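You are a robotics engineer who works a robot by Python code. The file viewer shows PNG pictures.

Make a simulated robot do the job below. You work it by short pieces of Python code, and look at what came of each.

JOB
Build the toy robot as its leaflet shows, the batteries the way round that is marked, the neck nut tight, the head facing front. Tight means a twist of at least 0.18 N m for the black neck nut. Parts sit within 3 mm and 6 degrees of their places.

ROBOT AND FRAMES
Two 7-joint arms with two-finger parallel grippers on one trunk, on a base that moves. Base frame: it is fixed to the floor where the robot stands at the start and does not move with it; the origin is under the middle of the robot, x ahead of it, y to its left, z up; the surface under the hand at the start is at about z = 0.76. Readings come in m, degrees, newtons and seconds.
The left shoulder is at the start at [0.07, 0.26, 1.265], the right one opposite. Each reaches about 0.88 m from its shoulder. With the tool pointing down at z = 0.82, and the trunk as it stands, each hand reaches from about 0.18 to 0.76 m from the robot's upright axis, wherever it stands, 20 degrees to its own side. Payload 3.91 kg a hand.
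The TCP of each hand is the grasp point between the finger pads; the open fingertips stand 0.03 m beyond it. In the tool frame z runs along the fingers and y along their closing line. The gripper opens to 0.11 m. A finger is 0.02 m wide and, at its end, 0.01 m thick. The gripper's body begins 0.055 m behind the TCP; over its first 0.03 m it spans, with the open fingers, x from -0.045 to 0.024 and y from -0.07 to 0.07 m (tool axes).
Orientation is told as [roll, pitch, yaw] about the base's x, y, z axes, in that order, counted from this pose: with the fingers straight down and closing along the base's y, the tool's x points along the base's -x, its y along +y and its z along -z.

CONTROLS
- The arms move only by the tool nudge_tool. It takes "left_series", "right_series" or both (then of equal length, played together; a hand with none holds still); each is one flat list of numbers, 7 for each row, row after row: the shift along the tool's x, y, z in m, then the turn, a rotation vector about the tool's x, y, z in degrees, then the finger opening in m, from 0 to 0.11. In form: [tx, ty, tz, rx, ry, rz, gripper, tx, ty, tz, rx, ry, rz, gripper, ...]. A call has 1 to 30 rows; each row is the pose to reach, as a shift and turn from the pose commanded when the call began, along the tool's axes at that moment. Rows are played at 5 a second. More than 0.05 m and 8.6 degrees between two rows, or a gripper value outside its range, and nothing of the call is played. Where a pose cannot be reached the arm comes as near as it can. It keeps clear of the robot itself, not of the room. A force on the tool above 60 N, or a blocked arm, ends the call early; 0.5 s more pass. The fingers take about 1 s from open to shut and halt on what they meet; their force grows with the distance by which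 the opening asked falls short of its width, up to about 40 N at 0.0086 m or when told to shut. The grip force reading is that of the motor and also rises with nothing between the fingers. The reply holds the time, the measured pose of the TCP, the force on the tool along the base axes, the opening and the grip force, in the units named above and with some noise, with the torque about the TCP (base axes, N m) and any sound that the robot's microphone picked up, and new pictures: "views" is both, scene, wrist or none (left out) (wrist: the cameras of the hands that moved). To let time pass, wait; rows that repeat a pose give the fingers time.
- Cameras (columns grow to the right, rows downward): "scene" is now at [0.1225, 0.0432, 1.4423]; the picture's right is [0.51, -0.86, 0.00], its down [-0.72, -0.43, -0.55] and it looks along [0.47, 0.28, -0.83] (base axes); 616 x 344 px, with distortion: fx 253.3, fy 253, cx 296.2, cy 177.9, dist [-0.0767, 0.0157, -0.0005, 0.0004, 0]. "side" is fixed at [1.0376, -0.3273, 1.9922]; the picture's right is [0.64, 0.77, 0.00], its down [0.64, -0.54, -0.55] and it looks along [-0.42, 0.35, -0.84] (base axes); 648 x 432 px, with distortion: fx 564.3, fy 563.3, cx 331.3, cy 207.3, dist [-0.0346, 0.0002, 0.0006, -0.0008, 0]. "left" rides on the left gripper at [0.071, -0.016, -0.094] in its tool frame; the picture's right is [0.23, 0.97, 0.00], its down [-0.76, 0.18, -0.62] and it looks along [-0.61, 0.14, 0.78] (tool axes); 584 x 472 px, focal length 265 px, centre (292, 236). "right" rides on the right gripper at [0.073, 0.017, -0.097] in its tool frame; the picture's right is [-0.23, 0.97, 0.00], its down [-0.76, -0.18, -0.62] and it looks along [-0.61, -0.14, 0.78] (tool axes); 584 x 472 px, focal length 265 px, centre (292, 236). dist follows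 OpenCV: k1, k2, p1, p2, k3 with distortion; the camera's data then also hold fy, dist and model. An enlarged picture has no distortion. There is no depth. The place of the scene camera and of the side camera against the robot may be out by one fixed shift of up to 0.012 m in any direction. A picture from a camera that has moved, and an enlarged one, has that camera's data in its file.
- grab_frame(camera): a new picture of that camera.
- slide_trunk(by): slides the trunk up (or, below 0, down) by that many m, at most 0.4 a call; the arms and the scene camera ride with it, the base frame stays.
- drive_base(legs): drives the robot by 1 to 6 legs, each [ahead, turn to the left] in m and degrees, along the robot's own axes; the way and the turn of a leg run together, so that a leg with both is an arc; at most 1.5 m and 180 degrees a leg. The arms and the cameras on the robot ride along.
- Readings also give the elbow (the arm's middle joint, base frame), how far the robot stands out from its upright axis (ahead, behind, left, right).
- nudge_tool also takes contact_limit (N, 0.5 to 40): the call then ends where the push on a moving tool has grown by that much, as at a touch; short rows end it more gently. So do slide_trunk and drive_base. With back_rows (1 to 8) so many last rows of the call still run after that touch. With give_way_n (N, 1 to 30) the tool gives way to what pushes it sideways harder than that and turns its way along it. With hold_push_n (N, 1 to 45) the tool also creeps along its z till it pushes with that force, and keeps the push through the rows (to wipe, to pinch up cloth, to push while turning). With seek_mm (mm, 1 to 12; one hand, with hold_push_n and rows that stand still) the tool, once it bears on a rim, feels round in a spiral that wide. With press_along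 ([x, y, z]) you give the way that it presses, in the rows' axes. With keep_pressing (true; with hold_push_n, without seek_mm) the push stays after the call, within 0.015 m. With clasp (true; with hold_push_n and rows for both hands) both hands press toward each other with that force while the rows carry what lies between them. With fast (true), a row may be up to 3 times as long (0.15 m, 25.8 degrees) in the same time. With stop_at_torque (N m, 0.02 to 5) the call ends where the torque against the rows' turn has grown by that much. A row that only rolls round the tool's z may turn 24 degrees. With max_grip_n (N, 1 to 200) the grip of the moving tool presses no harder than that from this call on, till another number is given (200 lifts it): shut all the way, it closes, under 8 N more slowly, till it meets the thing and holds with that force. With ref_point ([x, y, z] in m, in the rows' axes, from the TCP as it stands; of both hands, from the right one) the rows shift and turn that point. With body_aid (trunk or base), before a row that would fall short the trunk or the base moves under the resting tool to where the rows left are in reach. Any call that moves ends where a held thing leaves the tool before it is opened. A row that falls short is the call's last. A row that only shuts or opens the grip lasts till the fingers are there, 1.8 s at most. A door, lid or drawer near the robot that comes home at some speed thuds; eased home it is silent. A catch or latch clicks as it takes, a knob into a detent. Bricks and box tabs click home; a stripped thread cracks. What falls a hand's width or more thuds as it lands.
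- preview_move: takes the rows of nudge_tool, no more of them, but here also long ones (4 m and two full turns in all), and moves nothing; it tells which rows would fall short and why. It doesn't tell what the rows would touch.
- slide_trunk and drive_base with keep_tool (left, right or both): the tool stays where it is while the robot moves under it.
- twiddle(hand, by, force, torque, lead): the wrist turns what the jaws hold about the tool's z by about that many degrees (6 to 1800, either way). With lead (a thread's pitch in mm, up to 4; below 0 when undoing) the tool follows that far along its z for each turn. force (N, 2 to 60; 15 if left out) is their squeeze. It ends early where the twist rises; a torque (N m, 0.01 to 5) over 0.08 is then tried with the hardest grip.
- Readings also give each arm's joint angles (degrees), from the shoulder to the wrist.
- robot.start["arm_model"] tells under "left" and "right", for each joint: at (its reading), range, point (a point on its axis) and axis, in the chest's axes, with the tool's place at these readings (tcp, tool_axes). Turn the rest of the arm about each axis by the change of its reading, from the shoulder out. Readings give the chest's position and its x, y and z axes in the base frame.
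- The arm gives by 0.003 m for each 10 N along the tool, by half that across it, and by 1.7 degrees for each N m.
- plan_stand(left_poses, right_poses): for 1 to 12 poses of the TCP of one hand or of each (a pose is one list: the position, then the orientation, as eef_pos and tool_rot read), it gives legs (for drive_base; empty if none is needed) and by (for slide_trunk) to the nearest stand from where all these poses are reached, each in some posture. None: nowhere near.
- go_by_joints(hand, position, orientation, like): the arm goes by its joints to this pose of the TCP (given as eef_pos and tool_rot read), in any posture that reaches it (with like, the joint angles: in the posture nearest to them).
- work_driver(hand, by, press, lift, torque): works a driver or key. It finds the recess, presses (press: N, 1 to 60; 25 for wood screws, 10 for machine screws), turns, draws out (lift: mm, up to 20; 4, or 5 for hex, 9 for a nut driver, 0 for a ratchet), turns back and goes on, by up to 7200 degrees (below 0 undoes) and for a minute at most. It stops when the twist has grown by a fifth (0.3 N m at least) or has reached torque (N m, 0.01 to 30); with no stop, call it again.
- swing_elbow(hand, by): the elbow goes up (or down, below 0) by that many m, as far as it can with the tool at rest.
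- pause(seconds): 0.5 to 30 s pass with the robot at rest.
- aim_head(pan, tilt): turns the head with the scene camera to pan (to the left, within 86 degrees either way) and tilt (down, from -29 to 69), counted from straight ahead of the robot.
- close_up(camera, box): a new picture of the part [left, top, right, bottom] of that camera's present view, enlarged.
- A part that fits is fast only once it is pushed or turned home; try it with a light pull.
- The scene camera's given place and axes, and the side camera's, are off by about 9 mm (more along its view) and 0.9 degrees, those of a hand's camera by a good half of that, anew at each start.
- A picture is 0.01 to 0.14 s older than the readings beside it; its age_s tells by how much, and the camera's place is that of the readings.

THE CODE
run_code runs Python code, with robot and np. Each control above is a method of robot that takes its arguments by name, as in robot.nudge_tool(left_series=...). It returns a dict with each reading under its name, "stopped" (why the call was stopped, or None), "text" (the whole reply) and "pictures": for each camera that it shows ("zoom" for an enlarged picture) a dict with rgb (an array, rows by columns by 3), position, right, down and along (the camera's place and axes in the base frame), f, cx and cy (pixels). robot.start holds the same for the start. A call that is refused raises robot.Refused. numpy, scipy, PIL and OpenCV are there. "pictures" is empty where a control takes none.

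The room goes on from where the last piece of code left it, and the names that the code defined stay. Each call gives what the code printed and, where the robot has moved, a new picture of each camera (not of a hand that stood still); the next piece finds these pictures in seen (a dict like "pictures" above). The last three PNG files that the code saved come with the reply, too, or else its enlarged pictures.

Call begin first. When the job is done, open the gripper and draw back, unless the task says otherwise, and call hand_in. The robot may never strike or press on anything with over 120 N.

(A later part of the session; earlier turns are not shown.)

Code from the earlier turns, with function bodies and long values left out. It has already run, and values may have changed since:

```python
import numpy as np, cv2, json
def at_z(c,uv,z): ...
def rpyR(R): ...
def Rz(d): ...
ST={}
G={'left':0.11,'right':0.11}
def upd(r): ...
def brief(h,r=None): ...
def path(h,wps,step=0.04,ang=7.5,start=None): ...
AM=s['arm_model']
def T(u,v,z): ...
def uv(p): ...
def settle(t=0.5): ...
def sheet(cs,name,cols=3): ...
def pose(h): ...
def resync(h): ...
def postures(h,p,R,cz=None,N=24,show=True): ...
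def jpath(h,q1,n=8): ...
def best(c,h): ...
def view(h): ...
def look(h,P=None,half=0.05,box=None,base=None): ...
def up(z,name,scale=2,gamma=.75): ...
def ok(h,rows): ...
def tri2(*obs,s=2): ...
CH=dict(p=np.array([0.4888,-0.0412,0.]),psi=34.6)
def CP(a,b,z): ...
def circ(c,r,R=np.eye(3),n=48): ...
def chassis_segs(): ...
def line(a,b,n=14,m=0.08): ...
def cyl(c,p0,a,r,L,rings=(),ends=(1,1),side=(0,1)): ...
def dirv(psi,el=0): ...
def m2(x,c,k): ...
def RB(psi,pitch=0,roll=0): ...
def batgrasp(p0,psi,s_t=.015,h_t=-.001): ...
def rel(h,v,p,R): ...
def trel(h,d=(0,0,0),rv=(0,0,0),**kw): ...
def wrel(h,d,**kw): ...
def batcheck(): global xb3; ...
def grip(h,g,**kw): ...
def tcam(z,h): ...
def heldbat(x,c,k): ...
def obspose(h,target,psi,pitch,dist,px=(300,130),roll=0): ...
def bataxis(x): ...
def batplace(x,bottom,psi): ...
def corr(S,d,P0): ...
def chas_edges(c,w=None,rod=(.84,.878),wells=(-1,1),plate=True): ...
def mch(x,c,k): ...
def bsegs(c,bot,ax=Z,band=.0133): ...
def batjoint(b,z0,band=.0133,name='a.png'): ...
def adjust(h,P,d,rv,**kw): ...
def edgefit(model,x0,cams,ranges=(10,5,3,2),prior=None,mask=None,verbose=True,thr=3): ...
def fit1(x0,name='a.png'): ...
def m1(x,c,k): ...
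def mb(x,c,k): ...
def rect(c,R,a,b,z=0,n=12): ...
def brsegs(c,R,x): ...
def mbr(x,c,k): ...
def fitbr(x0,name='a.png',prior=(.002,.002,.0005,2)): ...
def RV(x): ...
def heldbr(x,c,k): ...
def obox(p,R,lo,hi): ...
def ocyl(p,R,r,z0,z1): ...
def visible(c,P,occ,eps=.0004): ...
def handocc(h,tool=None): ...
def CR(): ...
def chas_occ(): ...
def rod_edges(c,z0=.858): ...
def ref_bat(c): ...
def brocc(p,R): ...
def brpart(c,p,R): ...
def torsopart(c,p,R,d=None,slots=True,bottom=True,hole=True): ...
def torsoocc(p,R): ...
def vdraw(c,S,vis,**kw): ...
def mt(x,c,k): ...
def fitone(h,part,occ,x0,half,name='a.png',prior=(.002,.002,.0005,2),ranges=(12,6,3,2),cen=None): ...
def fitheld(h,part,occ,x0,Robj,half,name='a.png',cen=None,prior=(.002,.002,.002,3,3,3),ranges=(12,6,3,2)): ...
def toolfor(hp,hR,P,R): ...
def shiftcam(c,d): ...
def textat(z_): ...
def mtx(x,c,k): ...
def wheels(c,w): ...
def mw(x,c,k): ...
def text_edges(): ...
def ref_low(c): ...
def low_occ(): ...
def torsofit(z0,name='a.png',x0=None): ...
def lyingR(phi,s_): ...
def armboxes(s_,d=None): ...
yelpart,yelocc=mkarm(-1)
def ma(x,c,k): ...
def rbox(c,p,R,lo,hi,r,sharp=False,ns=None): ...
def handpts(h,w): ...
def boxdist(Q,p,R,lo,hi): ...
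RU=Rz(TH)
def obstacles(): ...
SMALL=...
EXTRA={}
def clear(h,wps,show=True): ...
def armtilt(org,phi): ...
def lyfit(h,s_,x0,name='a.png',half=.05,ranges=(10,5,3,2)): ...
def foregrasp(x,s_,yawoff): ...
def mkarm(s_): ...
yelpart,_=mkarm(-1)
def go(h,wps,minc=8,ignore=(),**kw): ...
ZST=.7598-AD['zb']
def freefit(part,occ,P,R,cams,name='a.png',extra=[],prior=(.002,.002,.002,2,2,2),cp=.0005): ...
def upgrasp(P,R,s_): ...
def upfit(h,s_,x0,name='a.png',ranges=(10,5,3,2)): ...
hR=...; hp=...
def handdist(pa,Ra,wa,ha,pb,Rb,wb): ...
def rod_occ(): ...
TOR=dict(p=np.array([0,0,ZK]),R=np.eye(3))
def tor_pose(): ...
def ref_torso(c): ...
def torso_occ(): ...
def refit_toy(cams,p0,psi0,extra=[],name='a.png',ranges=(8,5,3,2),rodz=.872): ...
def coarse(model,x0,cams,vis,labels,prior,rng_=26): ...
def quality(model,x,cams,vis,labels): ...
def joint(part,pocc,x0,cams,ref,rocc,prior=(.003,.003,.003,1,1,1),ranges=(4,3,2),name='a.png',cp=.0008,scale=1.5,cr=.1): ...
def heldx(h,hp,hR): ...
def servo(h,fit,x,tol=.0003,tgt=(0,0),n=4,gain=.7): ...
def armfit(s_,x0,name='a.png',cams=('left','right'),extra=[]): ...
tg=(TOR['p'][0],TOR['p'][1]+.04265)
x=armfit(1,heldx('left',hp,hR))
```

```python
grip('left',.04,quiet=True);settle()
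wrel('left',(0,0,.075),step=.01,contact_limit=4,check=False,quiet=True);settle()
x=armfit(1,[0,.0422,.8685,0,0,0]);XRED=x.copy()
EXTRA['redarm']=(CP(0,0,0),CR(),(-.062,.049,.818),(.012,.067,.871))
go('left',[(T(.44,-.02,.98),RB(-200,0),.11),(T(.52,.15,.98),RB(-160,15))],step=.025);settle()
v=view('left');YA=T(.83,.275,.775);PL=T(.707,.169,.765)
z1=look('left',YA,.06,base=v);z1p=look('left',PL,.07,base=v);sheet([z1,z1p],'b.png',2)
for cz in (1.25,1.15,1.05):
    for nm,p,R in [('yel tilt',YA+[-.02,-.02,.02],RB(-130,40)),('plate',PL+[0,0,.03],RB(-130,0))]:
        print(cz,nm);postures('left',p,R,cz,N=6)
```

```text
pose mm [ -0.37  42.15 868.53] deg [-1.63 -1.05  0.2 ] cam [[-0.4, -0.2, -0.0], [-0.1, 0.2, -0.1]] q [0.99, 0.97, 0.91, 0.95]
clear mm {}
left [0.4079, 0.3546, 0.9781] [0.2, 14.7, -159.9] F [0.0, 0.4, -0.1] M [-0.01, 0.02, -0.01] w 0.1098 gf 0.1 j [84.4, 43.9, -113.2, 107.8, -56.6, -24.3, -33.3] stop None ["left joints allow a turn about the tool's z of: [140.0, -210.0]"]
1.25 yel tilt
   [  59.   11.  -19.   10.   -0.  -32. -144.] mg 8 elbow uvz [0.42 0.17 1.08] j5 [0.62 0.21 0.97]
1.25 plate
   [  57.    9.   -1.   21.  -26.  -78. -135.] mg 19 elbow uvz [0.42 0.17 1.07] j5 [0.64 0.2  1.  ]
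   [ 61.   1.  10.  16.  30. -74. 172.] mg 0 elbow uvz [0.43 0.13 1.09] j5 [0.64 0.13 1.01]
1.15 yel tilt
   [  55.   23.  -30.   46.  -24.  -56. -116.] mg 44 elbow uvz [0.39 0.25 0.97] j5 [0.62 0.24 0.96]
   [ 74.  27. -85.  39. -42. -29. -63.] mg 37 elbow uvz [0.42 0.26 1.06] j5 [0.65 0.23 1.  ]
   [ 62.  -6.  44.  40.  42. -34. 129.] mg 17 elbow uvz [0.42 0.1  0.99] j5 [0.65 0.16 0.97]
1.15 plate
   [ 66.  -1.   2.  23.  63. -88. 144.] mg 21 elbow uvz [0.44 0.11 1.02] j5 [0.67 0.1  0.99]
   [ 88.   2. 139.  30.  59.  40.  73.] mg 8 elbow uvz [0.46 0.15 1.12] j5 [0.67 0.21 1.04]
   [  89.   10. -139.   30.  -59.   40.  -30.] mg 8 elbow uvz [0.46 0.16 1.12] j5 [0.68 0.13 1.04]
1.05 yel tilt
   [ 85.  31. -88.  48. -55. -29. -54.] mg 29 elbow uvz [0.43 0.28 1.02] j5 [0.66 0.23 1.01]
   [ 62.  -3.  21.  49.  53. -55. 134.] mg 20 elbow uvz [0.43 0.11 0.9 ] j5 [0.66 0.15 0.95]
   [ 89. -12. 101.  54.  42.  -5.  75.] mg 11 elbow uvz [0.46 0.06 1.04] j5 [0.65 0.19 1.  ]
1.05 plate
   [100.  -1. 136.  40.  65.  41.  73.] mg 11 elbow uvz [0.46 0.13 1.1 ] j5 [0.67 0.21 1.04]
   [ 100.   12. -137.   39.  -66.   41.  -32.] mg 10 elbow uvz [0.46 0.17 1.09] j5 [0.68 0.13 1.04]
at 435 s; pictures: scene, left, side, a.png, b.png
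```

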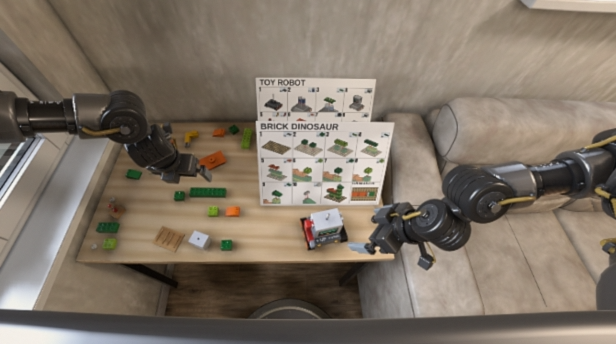

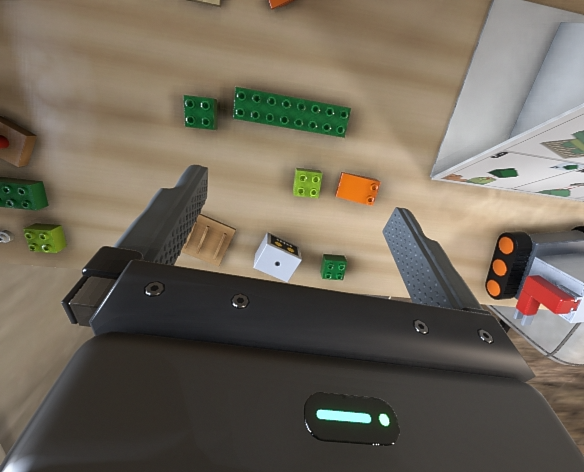

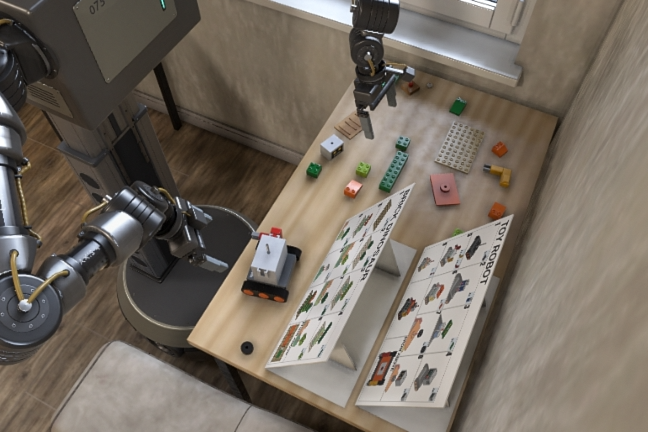

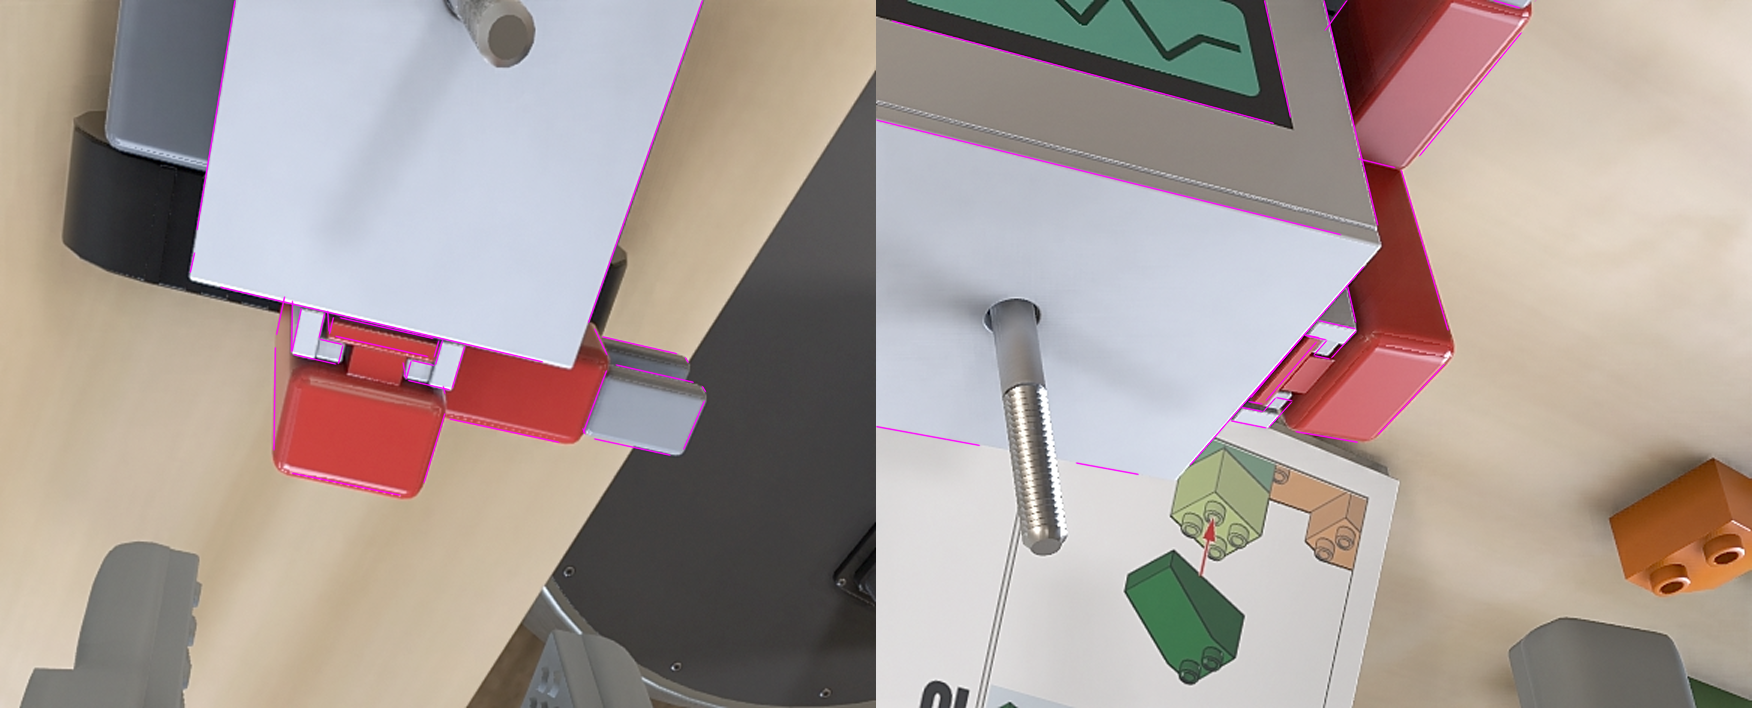

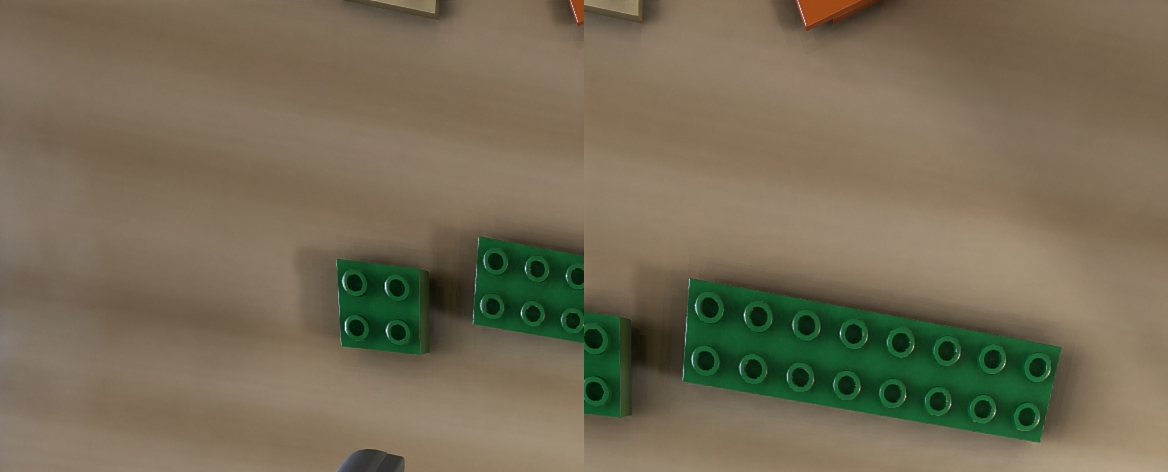

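```python
go('right',[(T(.38,-.42,1.06),RB(85,-15)),(T(.46,-.50,1.18),RB(95,0))],step=.03,ang=6)
go('left',[(T(.60,.20,1.14),RB(-140,25))],step=.03,ang=6)
r=upd(robot.slide_trunk(by=-0.2));settle(1);resync('left');resync('right');print(uv(pose('left')[0]),uv(pose('right')[0]),ST['chest position'],uv(ST['left_elbow']),uv(ST['right_elbow']))
p1,R1=obspose('left',YA,-135,30,.24,px=(300,100));print(uv(p1))
go('left',[(p1,R1)],step=.02,ang=5);settle();print(uv(ST['left_elbow']))
v=view('left');z1=look('left',YA,.06,base=v);z1p=look('left',PL,.07,base=v);sheet([z1,z1p],'b.png',2)
```

```text
clear mm {}
right [0.6261, -0.2618, 1.1809] [0.2, 0.3, 95.0] F [0.1, -0.3, -0.1] M [0.02, -0.01, 0.0] w 0.1094 gf 0.1 j [119.1, 48.2, -120.6, 115.8, -74.7, 13.6, 81.9] stop None ["right joints allow a turn about the tool's z of: [90.0, -250.0]"]
clear mm {}
left [0.4625, 0.4328, 1.1401] [0.4, 24.8, -139.9] F [0.0, 0.4, 0.4] M [0.0, -0.02, -0.01] w 0.1098 gf 0.2 j [99.9, 45.8, -106.2, 104.8, -72.7, -19.6, -15.3] stop None ["left joints allow a turn about the tool's z of: [160.0, -190.0]"]
[0.6025 0.1978 0.9391] [ 0.4583 -0.4988  0.9803] [0.0579, -0.1191, 1.1863] [0.3732 0.3649 1.2297] [ 0.3    -0.6672  1.3011]
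[0.7446 0.2351 0.8684]
clear mm {}
  ! off left [-0.0043  0.0013 -0.0004] [0.3859 0.104  0.4006]
left [0.5733, 0.5267, 0.868] [-0.4, 30.2, -134.8] F [0.0, -1.2, -0.7] M [0.01, 0.02, -0.01] w 0.1098 gf 0.1 j [89.0, 33.1, -108.6, 63.1, -54.6, -16.8, -37.6] stop None ["left joints allow a turn about the tool's z of: [150.0, -360.0]"]
[0.4217 0.2954 1.1742]
at 446 s; pictures: scene, right, left, side, b.png
```

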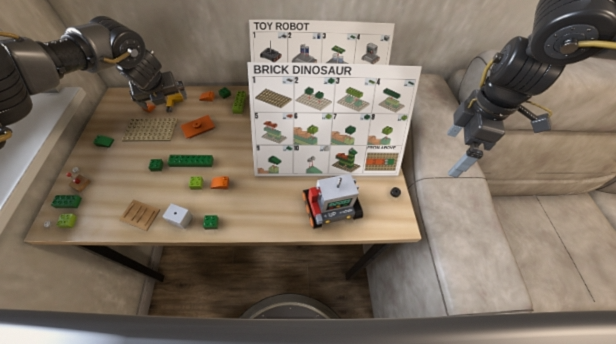

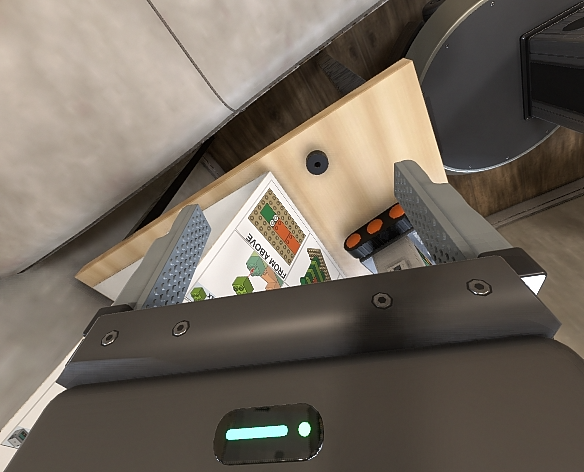

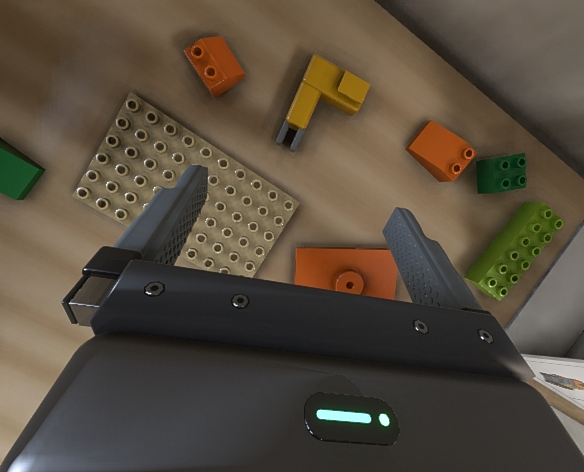

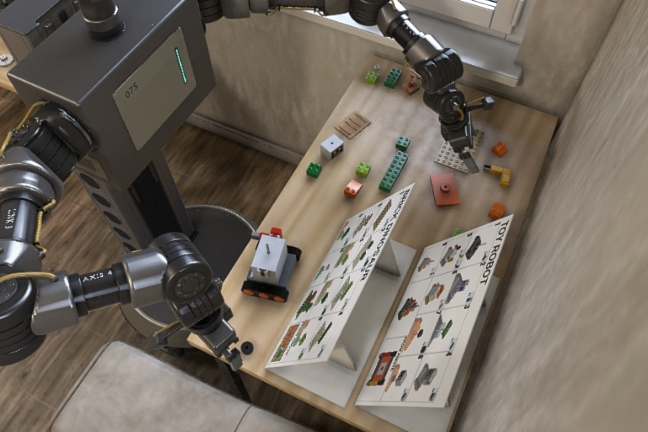

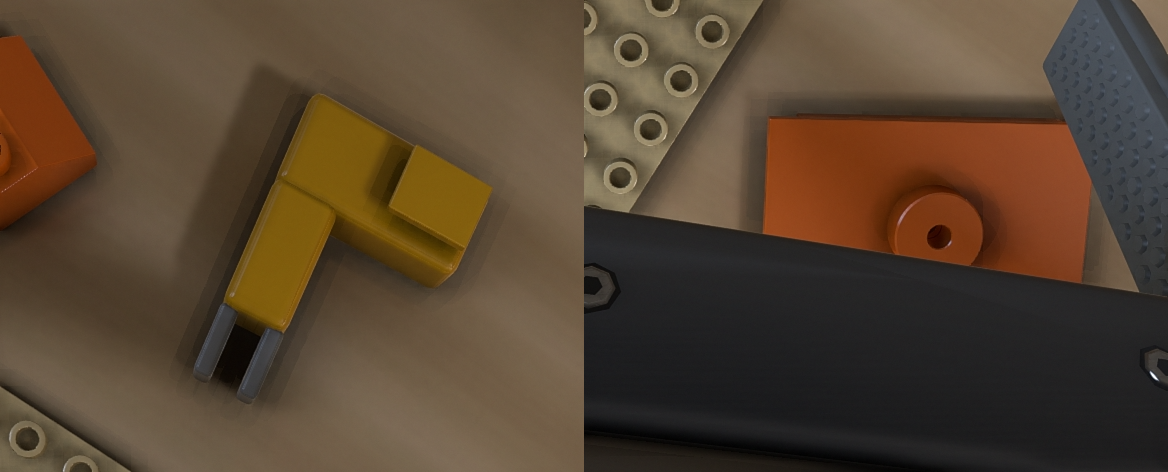

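```python
resync('left')
A_=at_z(z1,(478,218),.7847);B_=at_z(z1,(403,177),.7847);d=A_-B_;xy=np.r_[A_,np.degrees(np.arctan2(d[1],d[0]))];print(xy)
xy,v=lyfit('left',-1,xy)
for k,q in (('or1',(215,66)),('or2',(441,150)),('gr',(501,173)),('lime2',(515,248))):
    P=uv(at_z(v,q,.775));SMALL[k]=(P[0],P[1],.025 if k!='lime2' else .05,.785)
SMALL['longgreen']=(.565,.165,.02,.785)
P=uv(at_z(v,(185,190),.765));EXTRA['bplate']=(np.zeros(3),RU,(P[0]-.055,P[1]-.085,.76),(P[0]+.055,P[1]+.085,.772))
def foretilt(x,tilt=32):
    P=x[:3]+lyingR(x[3],-1)@np.array([-.0255,0,-.0407]);R=RB(x[3]-90,tilt)
    tip=np.array([P[0],P[1],x[2]-.0243+.002+.01*np.sin(np.radians(tilt))]);return tip-.03*R[:,2],R
pg,Rg=foretilt(xy)
go('left',[(pg+[0,0,.04],Rg,.036)],step=.015,ang=5);settle()
xy,v=lyfit('left',-1,xy,'b.png');print(uv(ST['left_elbow']))
```

```text
[  0.6773   0.5745   0.7847 -57.4128]
fit [  0.6774   0.5743   0.7856 -57.8848] med px 0.75 n 207
 in tool [0.0512 0.0413 0.1248] yaw diff 76.93
clear mm {'or1': 28}
left [0.6216, 0.5861, 0.834] [0.1, 31.5, -148.0] F [0.7, -0.3, -1.4] M [0.05, 0.0, 0.04] w 0.0532 gf 0.1 j [81.2, 20.4, -116.2, 22.1, -39.1, 11.3, -63.6] stop None ["left joints allow a turn about the tool's z of: [130.0, -250.0]"]
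fit [  0.6778   0.5747   0.7853 -57.8651] med px 0.48 n 183
 in tool [0.0095 0.0398 0.0625] yaw diff 90.12
[0.445  0.2195 1.1136]
at 449 s; pictures: scene, left, side, a.png, b.png
```

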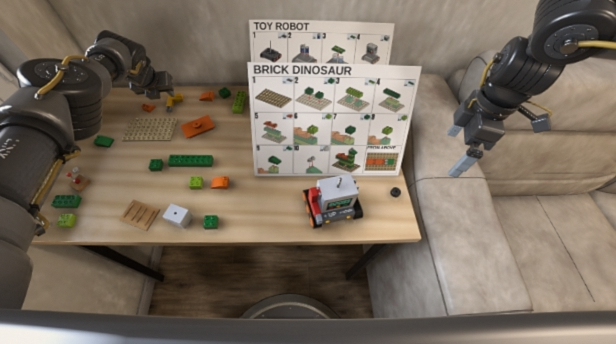

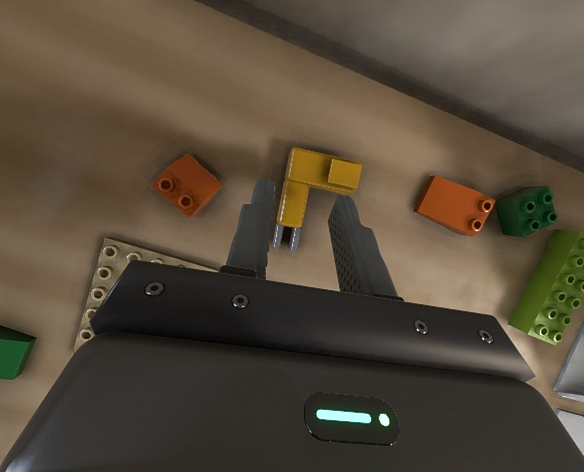

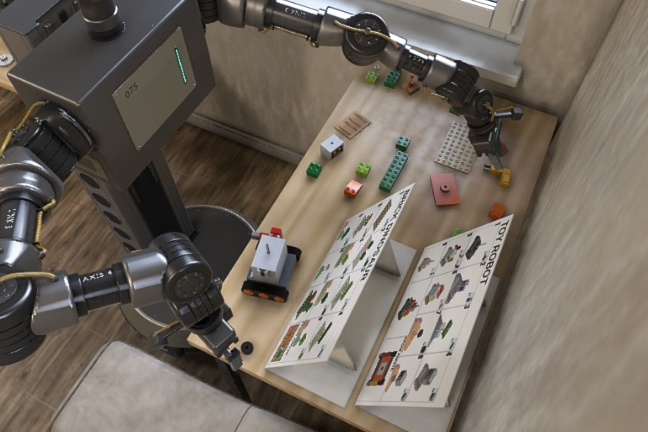

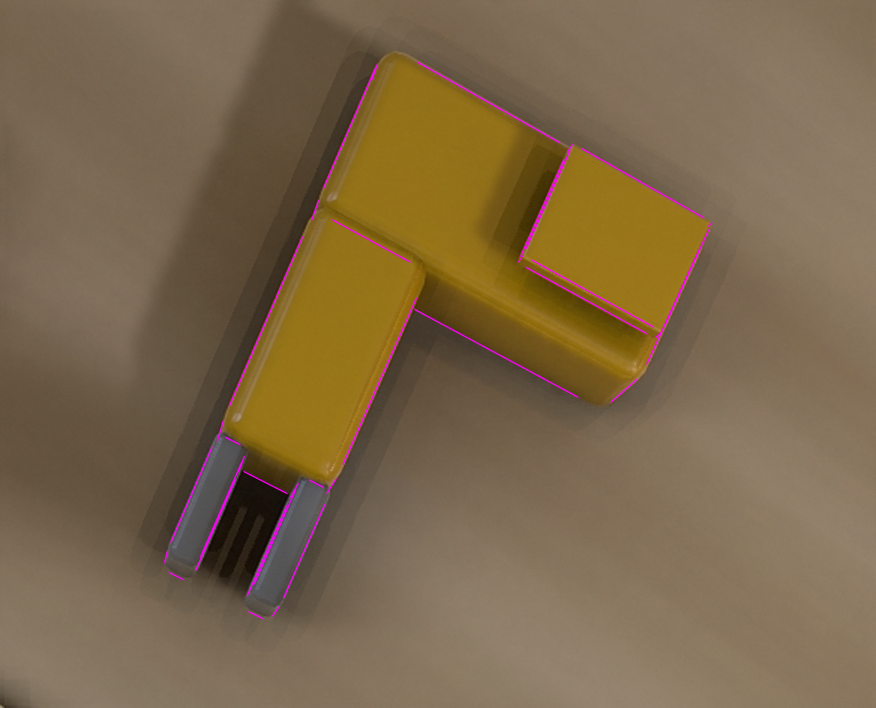

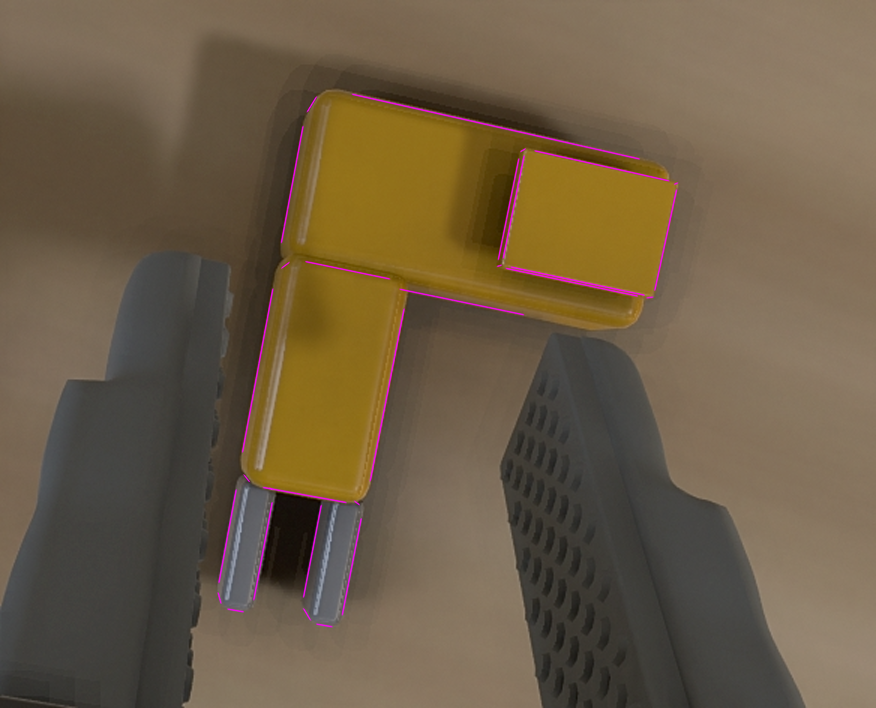

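```python
pg,Rg=foretilt(xy,42)
p,R=rel('left',v,pg+[0,0,.025],Rg);go('left',[(p,R)],step=.01,ang=3,quiet=True);settle()
xy,v=lyfit('left',-1,xy)
pg,Rg=foretilt(xy,42);p,R=rel('left',v,pg+[0,0,.002],Rg);go('left',[(p,R)],step=.004,contact_limit=3,ignore=('table',));settle()
xy,v=lyfit('left',-1,xy,'b.png');pt,Rt=v['tool'];d=foretilt(xy,42)[0]-pt;print(d,Rt.T@d)
```

```text
clear mm {'or1': 21, 'table': 29}
fit [  0.6779   0.5747   0.7851 -58.0268] med px 0.43 n 188
 in tool [0.0122 0.0403 0.0545] yaw diff 89.99
clear mm {'table': 5, 'or1': 14, 'bplate': 27}
left [0.6177, 0.5848, 0.795] [-0.1, 42.0, -148.1] F [0.6, 0.5, 0.0] M [0.0, 0.02, -0.02] w 0.0357 gf 0.0 j [76.3, 28.7, -111.2, 39.5, -25.0, -6.7, -62.5] stop None ["left joints allow a turn about the tool's z of: [140.0, -360.0]"]
fit [  0.6773   0.5742   0.7851 -57.9672] med px 0.34 n 186
 in tool [0.0268 0.0408 0.0369] yaw diff 90.04
[-0.0008 -0.0006 -0.0028] [-0.0026  0.0001  0.0014]
at 453 s; pictures: scene, left, side, a.png, b.png
```

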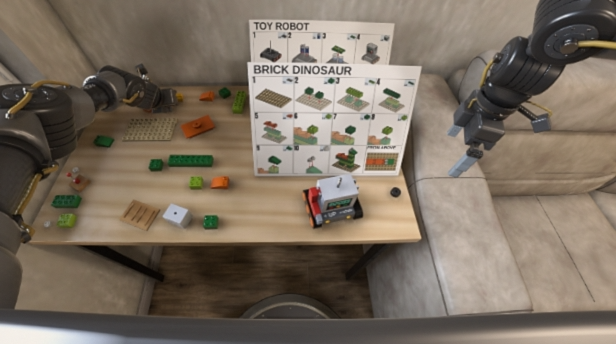

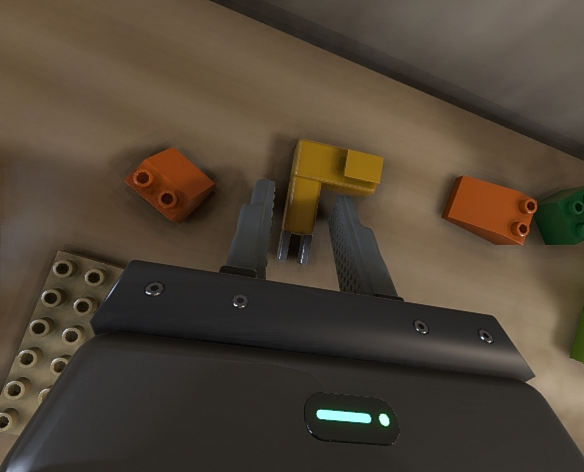

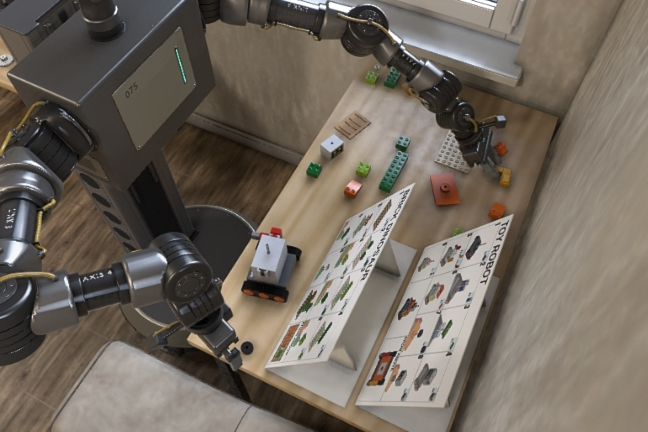

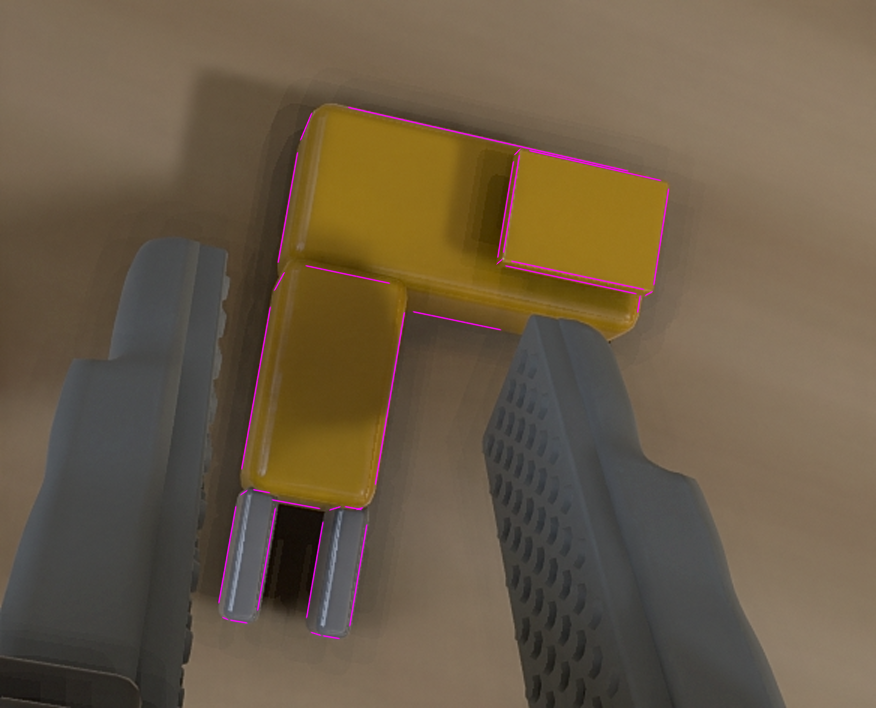

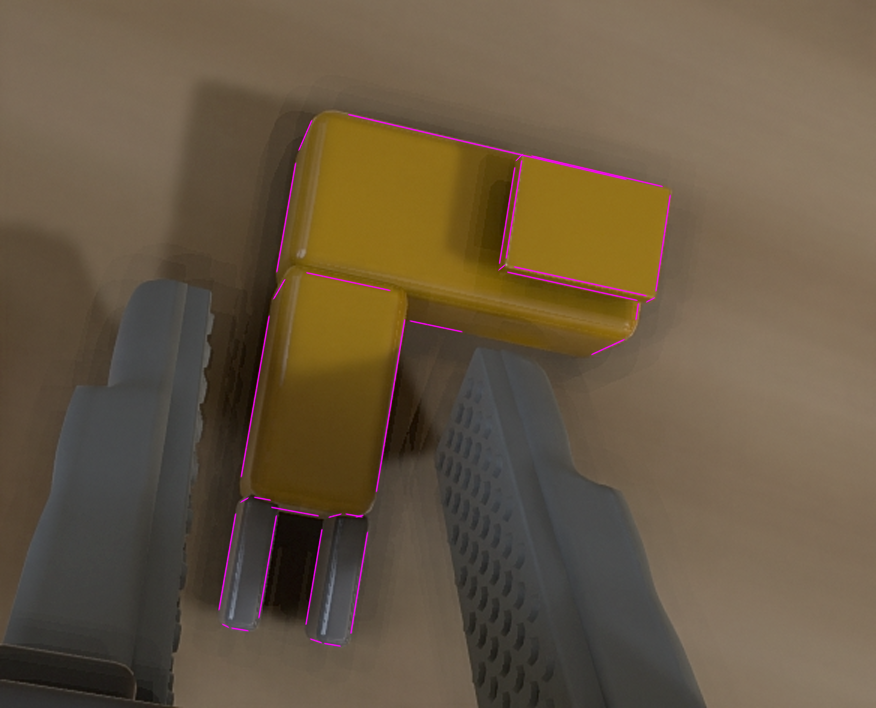

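```python
wrel('left',d,step=.001,contact_limit=2.5,check=False,free=False,quiet=True)
hp0=Rt.T@(xy[:3]-(pt+d));hR0=Rt.T@lyingR(xy[3],-1)
grip('left',0.0,max_grip_n=32)
wrel('left',(0,0,.03),step=.008,check=False,quiet=True);go('left',[(T(.74,.24,.89),None),(T(.60,.16,.90),None)],step=.02,quiet=True);settle()
hp,hR=fitheld('left',yelpart,yelocc,np.r_[hp0,0,0,0],hR0,.05,cen=hp0+hR0@np.array([-.02,-.01,-.026]),prior=(.001,.001,.001,1.5,1.5,1.5),ranges=(8,4,3,2))
r=upd(robot.slide_trunk(by=0.2));settle(1);resync('left');resync('right');brief('left');print(ST['chest position'])
```

```text
left [0.6183, 0.5835, 0.7917] [-0.1, 42.0, -148.1] F [-0.1, 0.15, 0.3] M [0.0, -0.02, 0.01] w 0.0173 gf 27.3 j [76.0, 28.6, -111.2, 39.2, -24.7, -6.7, -62.6] stop None ["left joints allow a turn about the tool's z of: [140.0, -360.0]"]
clear mm {}
fit [ 0.0302  0.0406  0.0353  0.4231  0.5916 -0.0272] med px 0.39 n 137
left [0.4781, 0.397, 1.1004] [0.1, 42.1, -147.9] F [0.05, 0.34, -0.25] M [0.01, 0.02, 0.01] w 0.0173 gf 27.3 j [92.2, 45.1, -109.3, 114.1, -60.6, -46.4, -18.6] stop None []
[0.0579, -0.119, 1.3854]
at 464 s; pictures: scene, right, left, side, a.png
```

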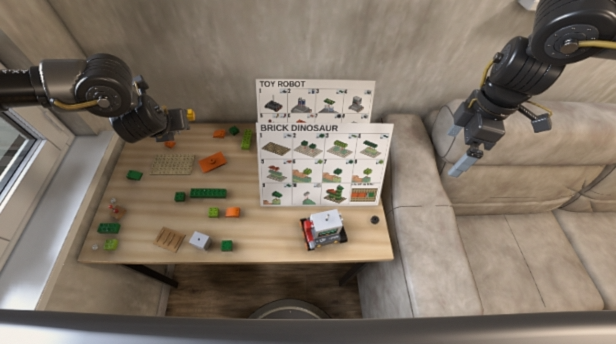

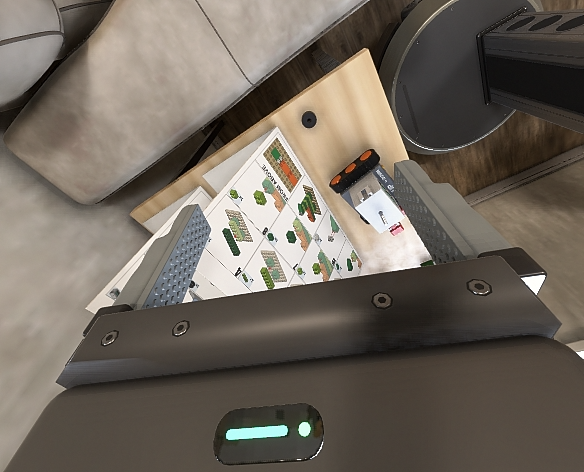

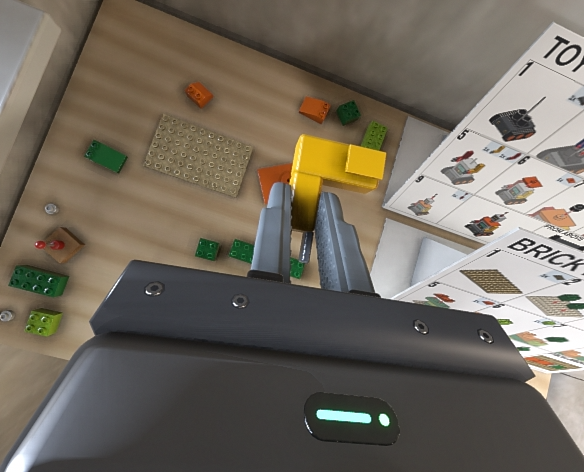

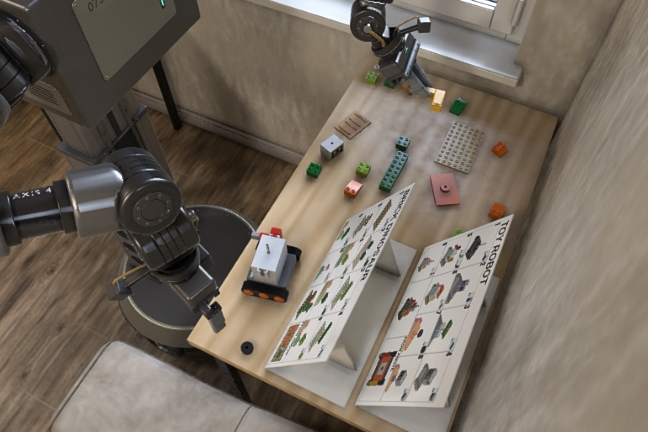

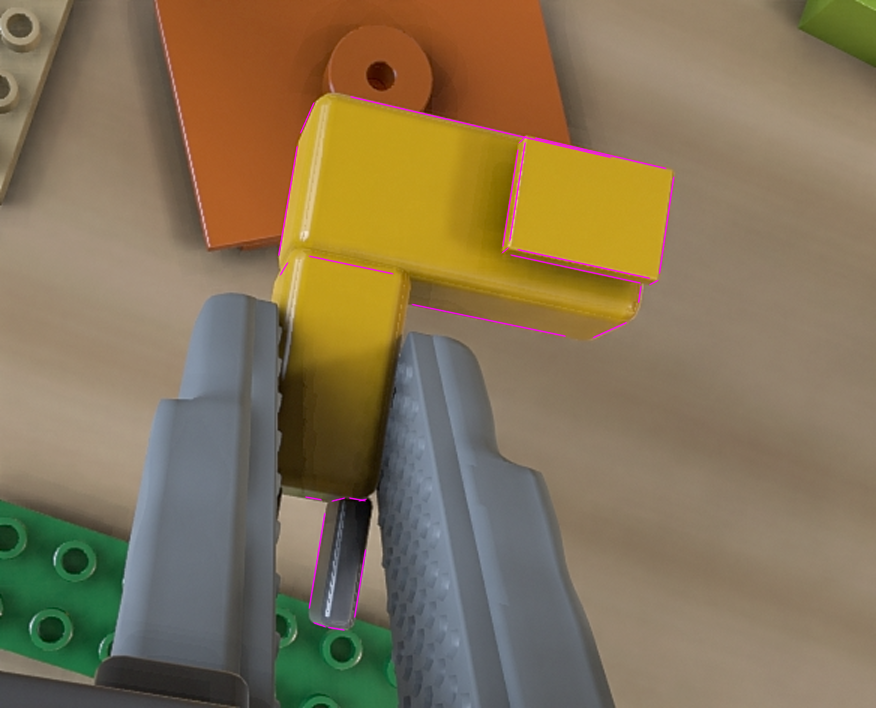

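```python
xl=np.r_[T(.405,-.06,.7846),212.]
pl,Rl=toolfor(hp,hR,xl[:3]+[0,0,.005],lyingR(212,-1));print(uv(pl),rpyR(Rl))
go('left',[(T(.47,.08,.97),RB(-190,42)),(pl+[0,0,.08],Rl),(pl,Rl)],step=.02,ang=6,ignore=('table',))
r=wrel('left',(0,0,-.008),step=.001,contact_limit=2.5,check=False,free=False);assert r['stopped']
grip('left',.036,quiet=True);settle()
wrel('left',(0,0,.05),step=.01,check=False,quiet=True);settle()
xy,v=lyfit('left',-1,xl)
for h in('left','right'):
    for zz_ in(.88,.95):
        print(h,zz_);postures(h,CP(0,-.062,zz_),RB(CH['psi']-90),N=10)
```

```text
[ 0.4398 -0.0094  0.796 ] [  0.3413  41.414  121.923 ]
clear mm {'table': 7, 'orange': 22, 'green': 25}
left [0.4051, 0.1746, 0.7961] [0.3, 41.5, 121.7] F [-0.2, -0.4, 0.1] M [0.01, -0.03, -0.03] w 0.0173 gf 27.7 j [55.7, 31.3, -121.6, 80.3, -2.8, 4.5, -129.0] stop None ["left joints allow a turn about the tool's z of: [50.0, -360.0]"]
left [0.4059, 0.1761, 0.792] [0.3, 41.7, 121.8] F [0.1, -0.1, 1.3] M [-0.07, -0.05, 0.02] w 0.0173 gf 27.2 j [55.3, 31.0, -121.6, 79.3, -2.5, 5.2, -129.1] stop stopped in row 7 (left hand): the force on the tool changed by as much as was asked; the commanded pose now lies on the row's line, as far along as the tool got ["left joints allow a turn about the tool's z of: [50.0, -360.0]", "stopped in row 7 (left hand): the force on the tool changed by as much as was asked; the commanded pose now lies on the row's line, as far along as the tool got"]
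fit [  0.3955   0.1146   0.7843 212.5576] med px 0.7 n 140
 in tool [-0.0043  0.0411  0.0738] yaw diff 90.67
left 0.88
left 0.95
right 0.88
   [  72.   20. -115.   94.  -60.  -19. -121.] mg 24 elbow uvz [ 0.4  -0.51  1.26] j5 [ 0.46 -0.32  1.14]
   [  11.    5.  -30.   97.   34. -107.   73.] mg 8 elbow uvz [ 0.16 -0.41  1.02] j5 [ 0.36 -0.3   1.05]
right 0.95
   [  83.   21. -118.  105.  -62.  -14. -111.] mg 22 elbow uvz [ 0.42 -0.52  1.33] j5 [ 0.46 -0.31  1.22]
at 475 s; pictures: scene, left, side, a.png
```

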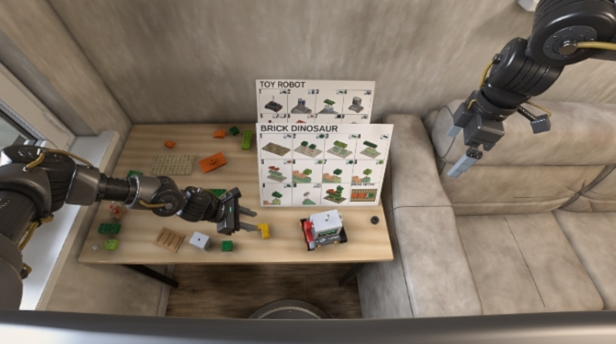

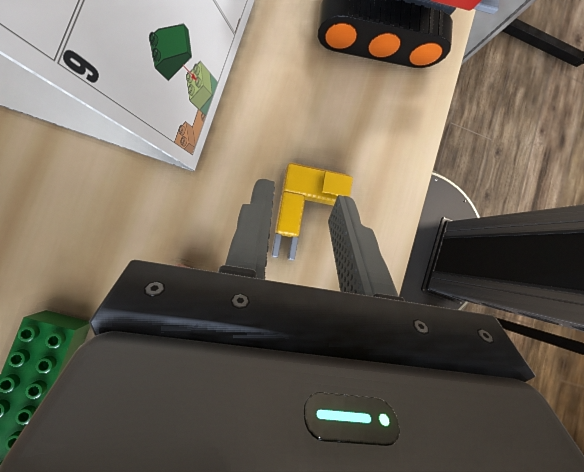

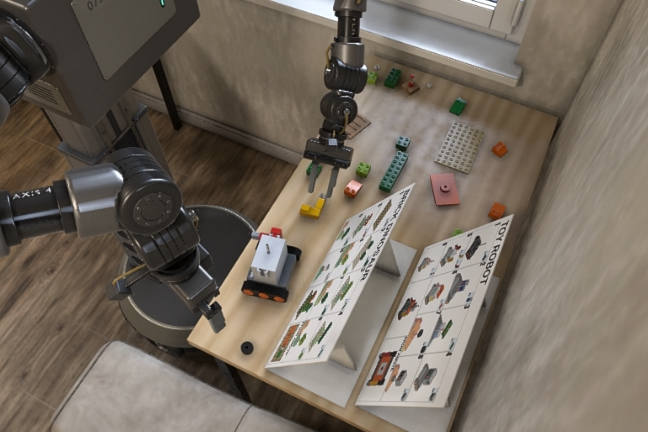

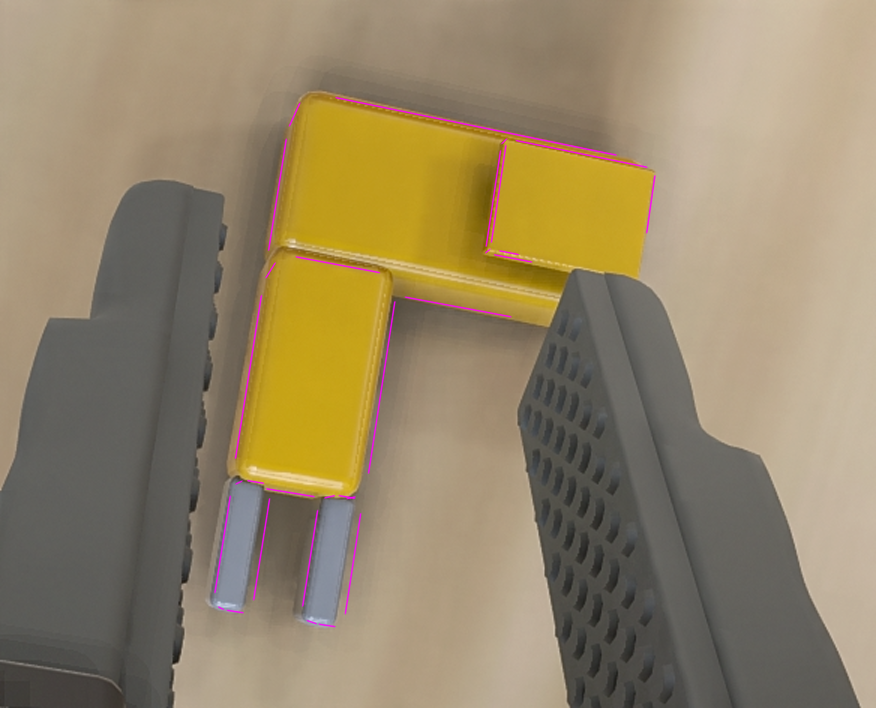

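```python
print(pose('left'),rpyR(pose('left')[1]),G)
pg,Rg=armtilt(xy[:3],xy[3]);pg[2]+=xy[2]-.7846
print(pg,rpyR(Rg),uv(pg))
p,R=pose('left')
hi=.88
wps=[(np.r_[p[:2],hi],R,None),(np.r_[(pg-.04*Rg[:,2])[:2],hi],Rg,.04),(pg-.04*Rg[:,2],Rg,.04)]
print(clear('left',wps))
print(ok('left',path('left',wps)))
```

```text
(array([0.4064, 0.1754, 0.8421]), array([[ 0.3943, -0.8516,  0.3455],
       [-0.6347, -0.5242, -0.5677],
       [ 0.6646,  0.0046, -0.7472]])) [  0.3504  41.6496 121.8504] {'left': 0.036, 'right': 0.11}
[0.393  0.113  0.7898] [   0.       45.     -147.4424] [ 0.4042 -0.062   0.7898]
clear mm {'table': 30}
{'table': 30}
PREVIEW left hand would fall short: row 13, 14, 15 (row 13: joint 5, 7 at its end (1 is at the shoulder); short by 0.009 m and 8.0 degrees; another posture of the arm reaches the last pose; with body_aid the robot looks for a place from which the rows are in reach)
False
at 475 s; pictures: scene, side
```

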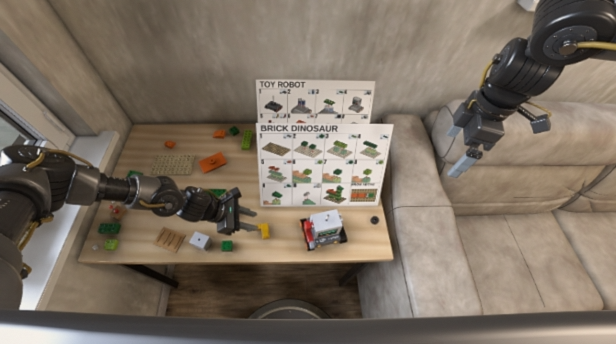

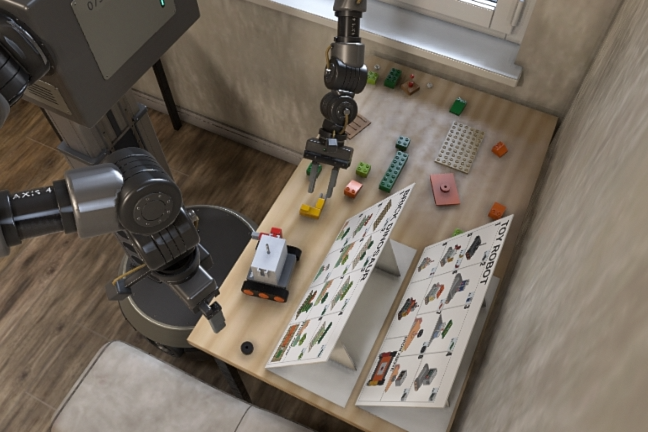

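```python
print(ST['left_joint angles'],AM['left']['range'])
print('grasp');o=postures('left',pg,Rg)
# stand pose
L0=lyingR(xy[3],-1);hp0=Rg.T@(xy[:3]-pg);hR0=Rg.T@L0
for dpsi in(0,):
    ps,Rs=toolfor(hp0,hR0,T(.42,-.055,ZST+.006),CR()@Rz(dpsi));print('stand',ps,rpyR(Rs));o=postures('left',ps,Rs)
```

```text
[60.7, 35.1, -120.9, 90.0, -6.2, 0.4, -127.4] [[-66.0, 170.0], [-23.0, 147.0], [-147.0, 147.0], [2.0, 144.0], [-84.0, 84.0], [-115.0, 115.0], [-172.0, 172.0]]
grasp
   [  35.   10. -123.   82.   59.  -79. -106.] mg 24 elbow uvz [0.29 0.16 1.07] j5 [ 0.24 -0.01  0.92]
   [  49.    5. -124.   85.  -37.  -83.  -12.] mg 23 elbow uvz [0.36 0.13 1.12] j5 [ 0.31 -0.06  0.98]
   [  10.    9.  -82.   80.   67.  -53. -151.] mg 17 elbow uvz [0.15 0.15 1.02] j5 [ 0.2  -0.06  0.92]
   [-15. -14. -26.  85.  40. -24. 171.] mg 1 elbow uvz [0.01 0.02 1.03] j5 [ 0.2  -0.09  0.95]
stand [0.4011 0.1305 0.8184] [ -0.     -45.     -53.7326]
   [ 40.  35. -93.  89. -16.  -6.  40.] mg 54 elbow uvz [0.3  0.31 1.14] j5 [0.39 0.14 1.  ]
   [ 17.  29. -48.  86. -44. -15.  19.] mg 40 elbow uvz [0.21 0.28 1.07] j5 [0.39 0.15 0.99]
   [ 66. -16. 146.  81.  70. -35. 106.] mg 1 elbow uvz [0.41 0.03 1.22] j5 [0.43 0.13 1.01]
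at 475 s; pictures: none, as the robot has not moved
```

```python
p,R=pose('left')
go('left',[(np.r_[p[:2],.93],R,.04)]);settle()
ph=pg-.04*Rg[:,2]+[0,0,.10]
o=postures('left',ph,Rg)
for q,mg,pts in o[:3]:
    print(np.round(q));jpath('left',q)
```

```text
clear mm {}
left [0.406, 0.1759, 0.9298] [0.2, 41.6, 121.9] F [-0.3, -0.2, -0.5] M [0.02, 0.04, -0.02] w 0.04 gf 0.1 j [69.9, 41.3, -119.0, 105.5, -13.5, -5.5, -122.0] stop None ["left joints allow a turn about the tool's z of: [60.0, -310.0]"]
   [  45.   18. -108.  115.  -12. -105.  -53.] mg 10 elbow uvz [0.34 0.2  1.12] j5 [ 0.28 -0.02  1.07]
   [  35.   18.  -91.  114.  -39. -106.  -43.] mg 9 elbow uvz [0.29 0.21 1.08] j5 [ 0.29 -0.03  1.08]
   [-18. -14. -41. 112.  66. -36. 146.] mg 9 elbow uvz [-0.01  0.02  1.04] j5 [ 0.18 -0.12  1.07]
[  45.   18. -108.  115.  -12. -105.  -53.]
[ 0.442 -0.011  0.93 ] [  0.  42. 122.] elb [0.37 0.34 1.27] j5 [0.43 0.17 1.13]
[ 0.442 -0.027  0.909] [  0.  37. 134.] elb [0.37 0.33 1.25] j5 [0.41 0.14 1.11]
[ 0.439 -0.041  0.895] [ -1.  35. 146.] elb [0.37 0.31 1.23] j5 [0.39 0.11 1.1 ]
[ 0.433 -0.052  0.888] [ -2.  34. 158.] elb [0.37 0.29 1.2 ] j5 [0.37 0.08 1.09]
[ 0.424 -0.06   0.887] [ -3.  35. 171.] elb [0.37 0.27 1.18] j5 [0.35 0.06 1.08]
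[ 0.412 -0.065  0.891] [  -4.   37. -176.] elb [0.36 0.25 1.16] j5 [0.33 0.03 1.07]
[ 0.396 -0.067  0.902] [  -3.   41. -162.] elb [0.35 0.22 1.14] j5 [0.3  0.01 1.07]
[ 0.376 -0.066  0.918] [  -0.   45. -147.] elb [0.34 0.2  1.12] j5 [ 0.28 -0.02  1.07]
[  35.   18.  -91.  114.  -39. -106.  -43.]
[ 0.442 -0.011  0.93 ] [  0.  42. 122.] elb [0.37 0.34 1.27] j5 [0.43 0.17 1.13]
[ 0.435 -0.026  0.904] [  2.  36. 135.] elb [0.37 0.33 1.24] j5 [0.41 0.14 1.11]
[ 0.427 -0.038  0.887] [  2.  31. 148.] elb [0.37 0.31 1.21] j5 [0.39 0.11 1.1 ]
[ 0.418 -0.048  0.877] [ -1.  30. 160.] elb [0.36 0.29 1.19] j5 [0.37 0.08 1.09]
[ 0.409 -0.056  0.876] [ -3.  30. 172.] elb [0.35 0.27 1.16] j5 [0.35 0.05 1.08]
[ 0.399 -0.062  0.883] [  -4.   34. -176.] elb [0.33 0.25 1.13] j5 [0.33 0.02 1.08]
[ 0.388 -0.065  0.897] [  -4.   39. -163.] elb [0.31 0.23 1.11] j5 [ 0.31 -0.    1.07]
[ 0.376 -0.066  0.918] [  -0.   45. -147.] elb [0.29 0.21 1.08] j5 [ 0.29 -0.03  1.08]
[-18. -14. -41. 112.  66. -36. 146.]
[ 0.442 -0.011  0.93 ] [  0.  42. 122.] elb [0.37 0.34 1.27] j5 [0.43 0.17 1.13]
[ 0.421 -0.138  0.963] [  49.   40. -175.] elb [0.36 0.3  1.2 ] j5 [0.39 0.09 1.09]
[ 0.41  -0.228  1.02 ] [  76.    0. -139.] elb [0.33 0.25 1.13] j5 [0.35 0.03 1.07]
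[ 0.421 -0.268  1.076] [  87.  -53. -125.] elb [0.28 0.2  1.08] j5 [ 0.31 -0.03  1.06]
[ 0.449 -0.258  1.102] [-95. -69.  75.] elb [0.22 0.15 1.03] j5 [ 0.27 -0.07  1.06]
[ 0.471 -0.208  1.079] [-84. -11.  88.] elb [0.14 0.11 1.01] j5 [ 0.23 -0.1   1.07]
[ 0.455 -0.137  1.009] [-61.  39. 126.] elb [0.06 0.06 1.01] j5 [ 0.2  -0.12  1.07]
[ 0.376 -0.066  0.918] [  -0.   45. -147.] elb [-0.01  0.02  1.04] j5 [ 0.18 -0.12  1.07]
at 476 s; pictures: scene, left, side
```

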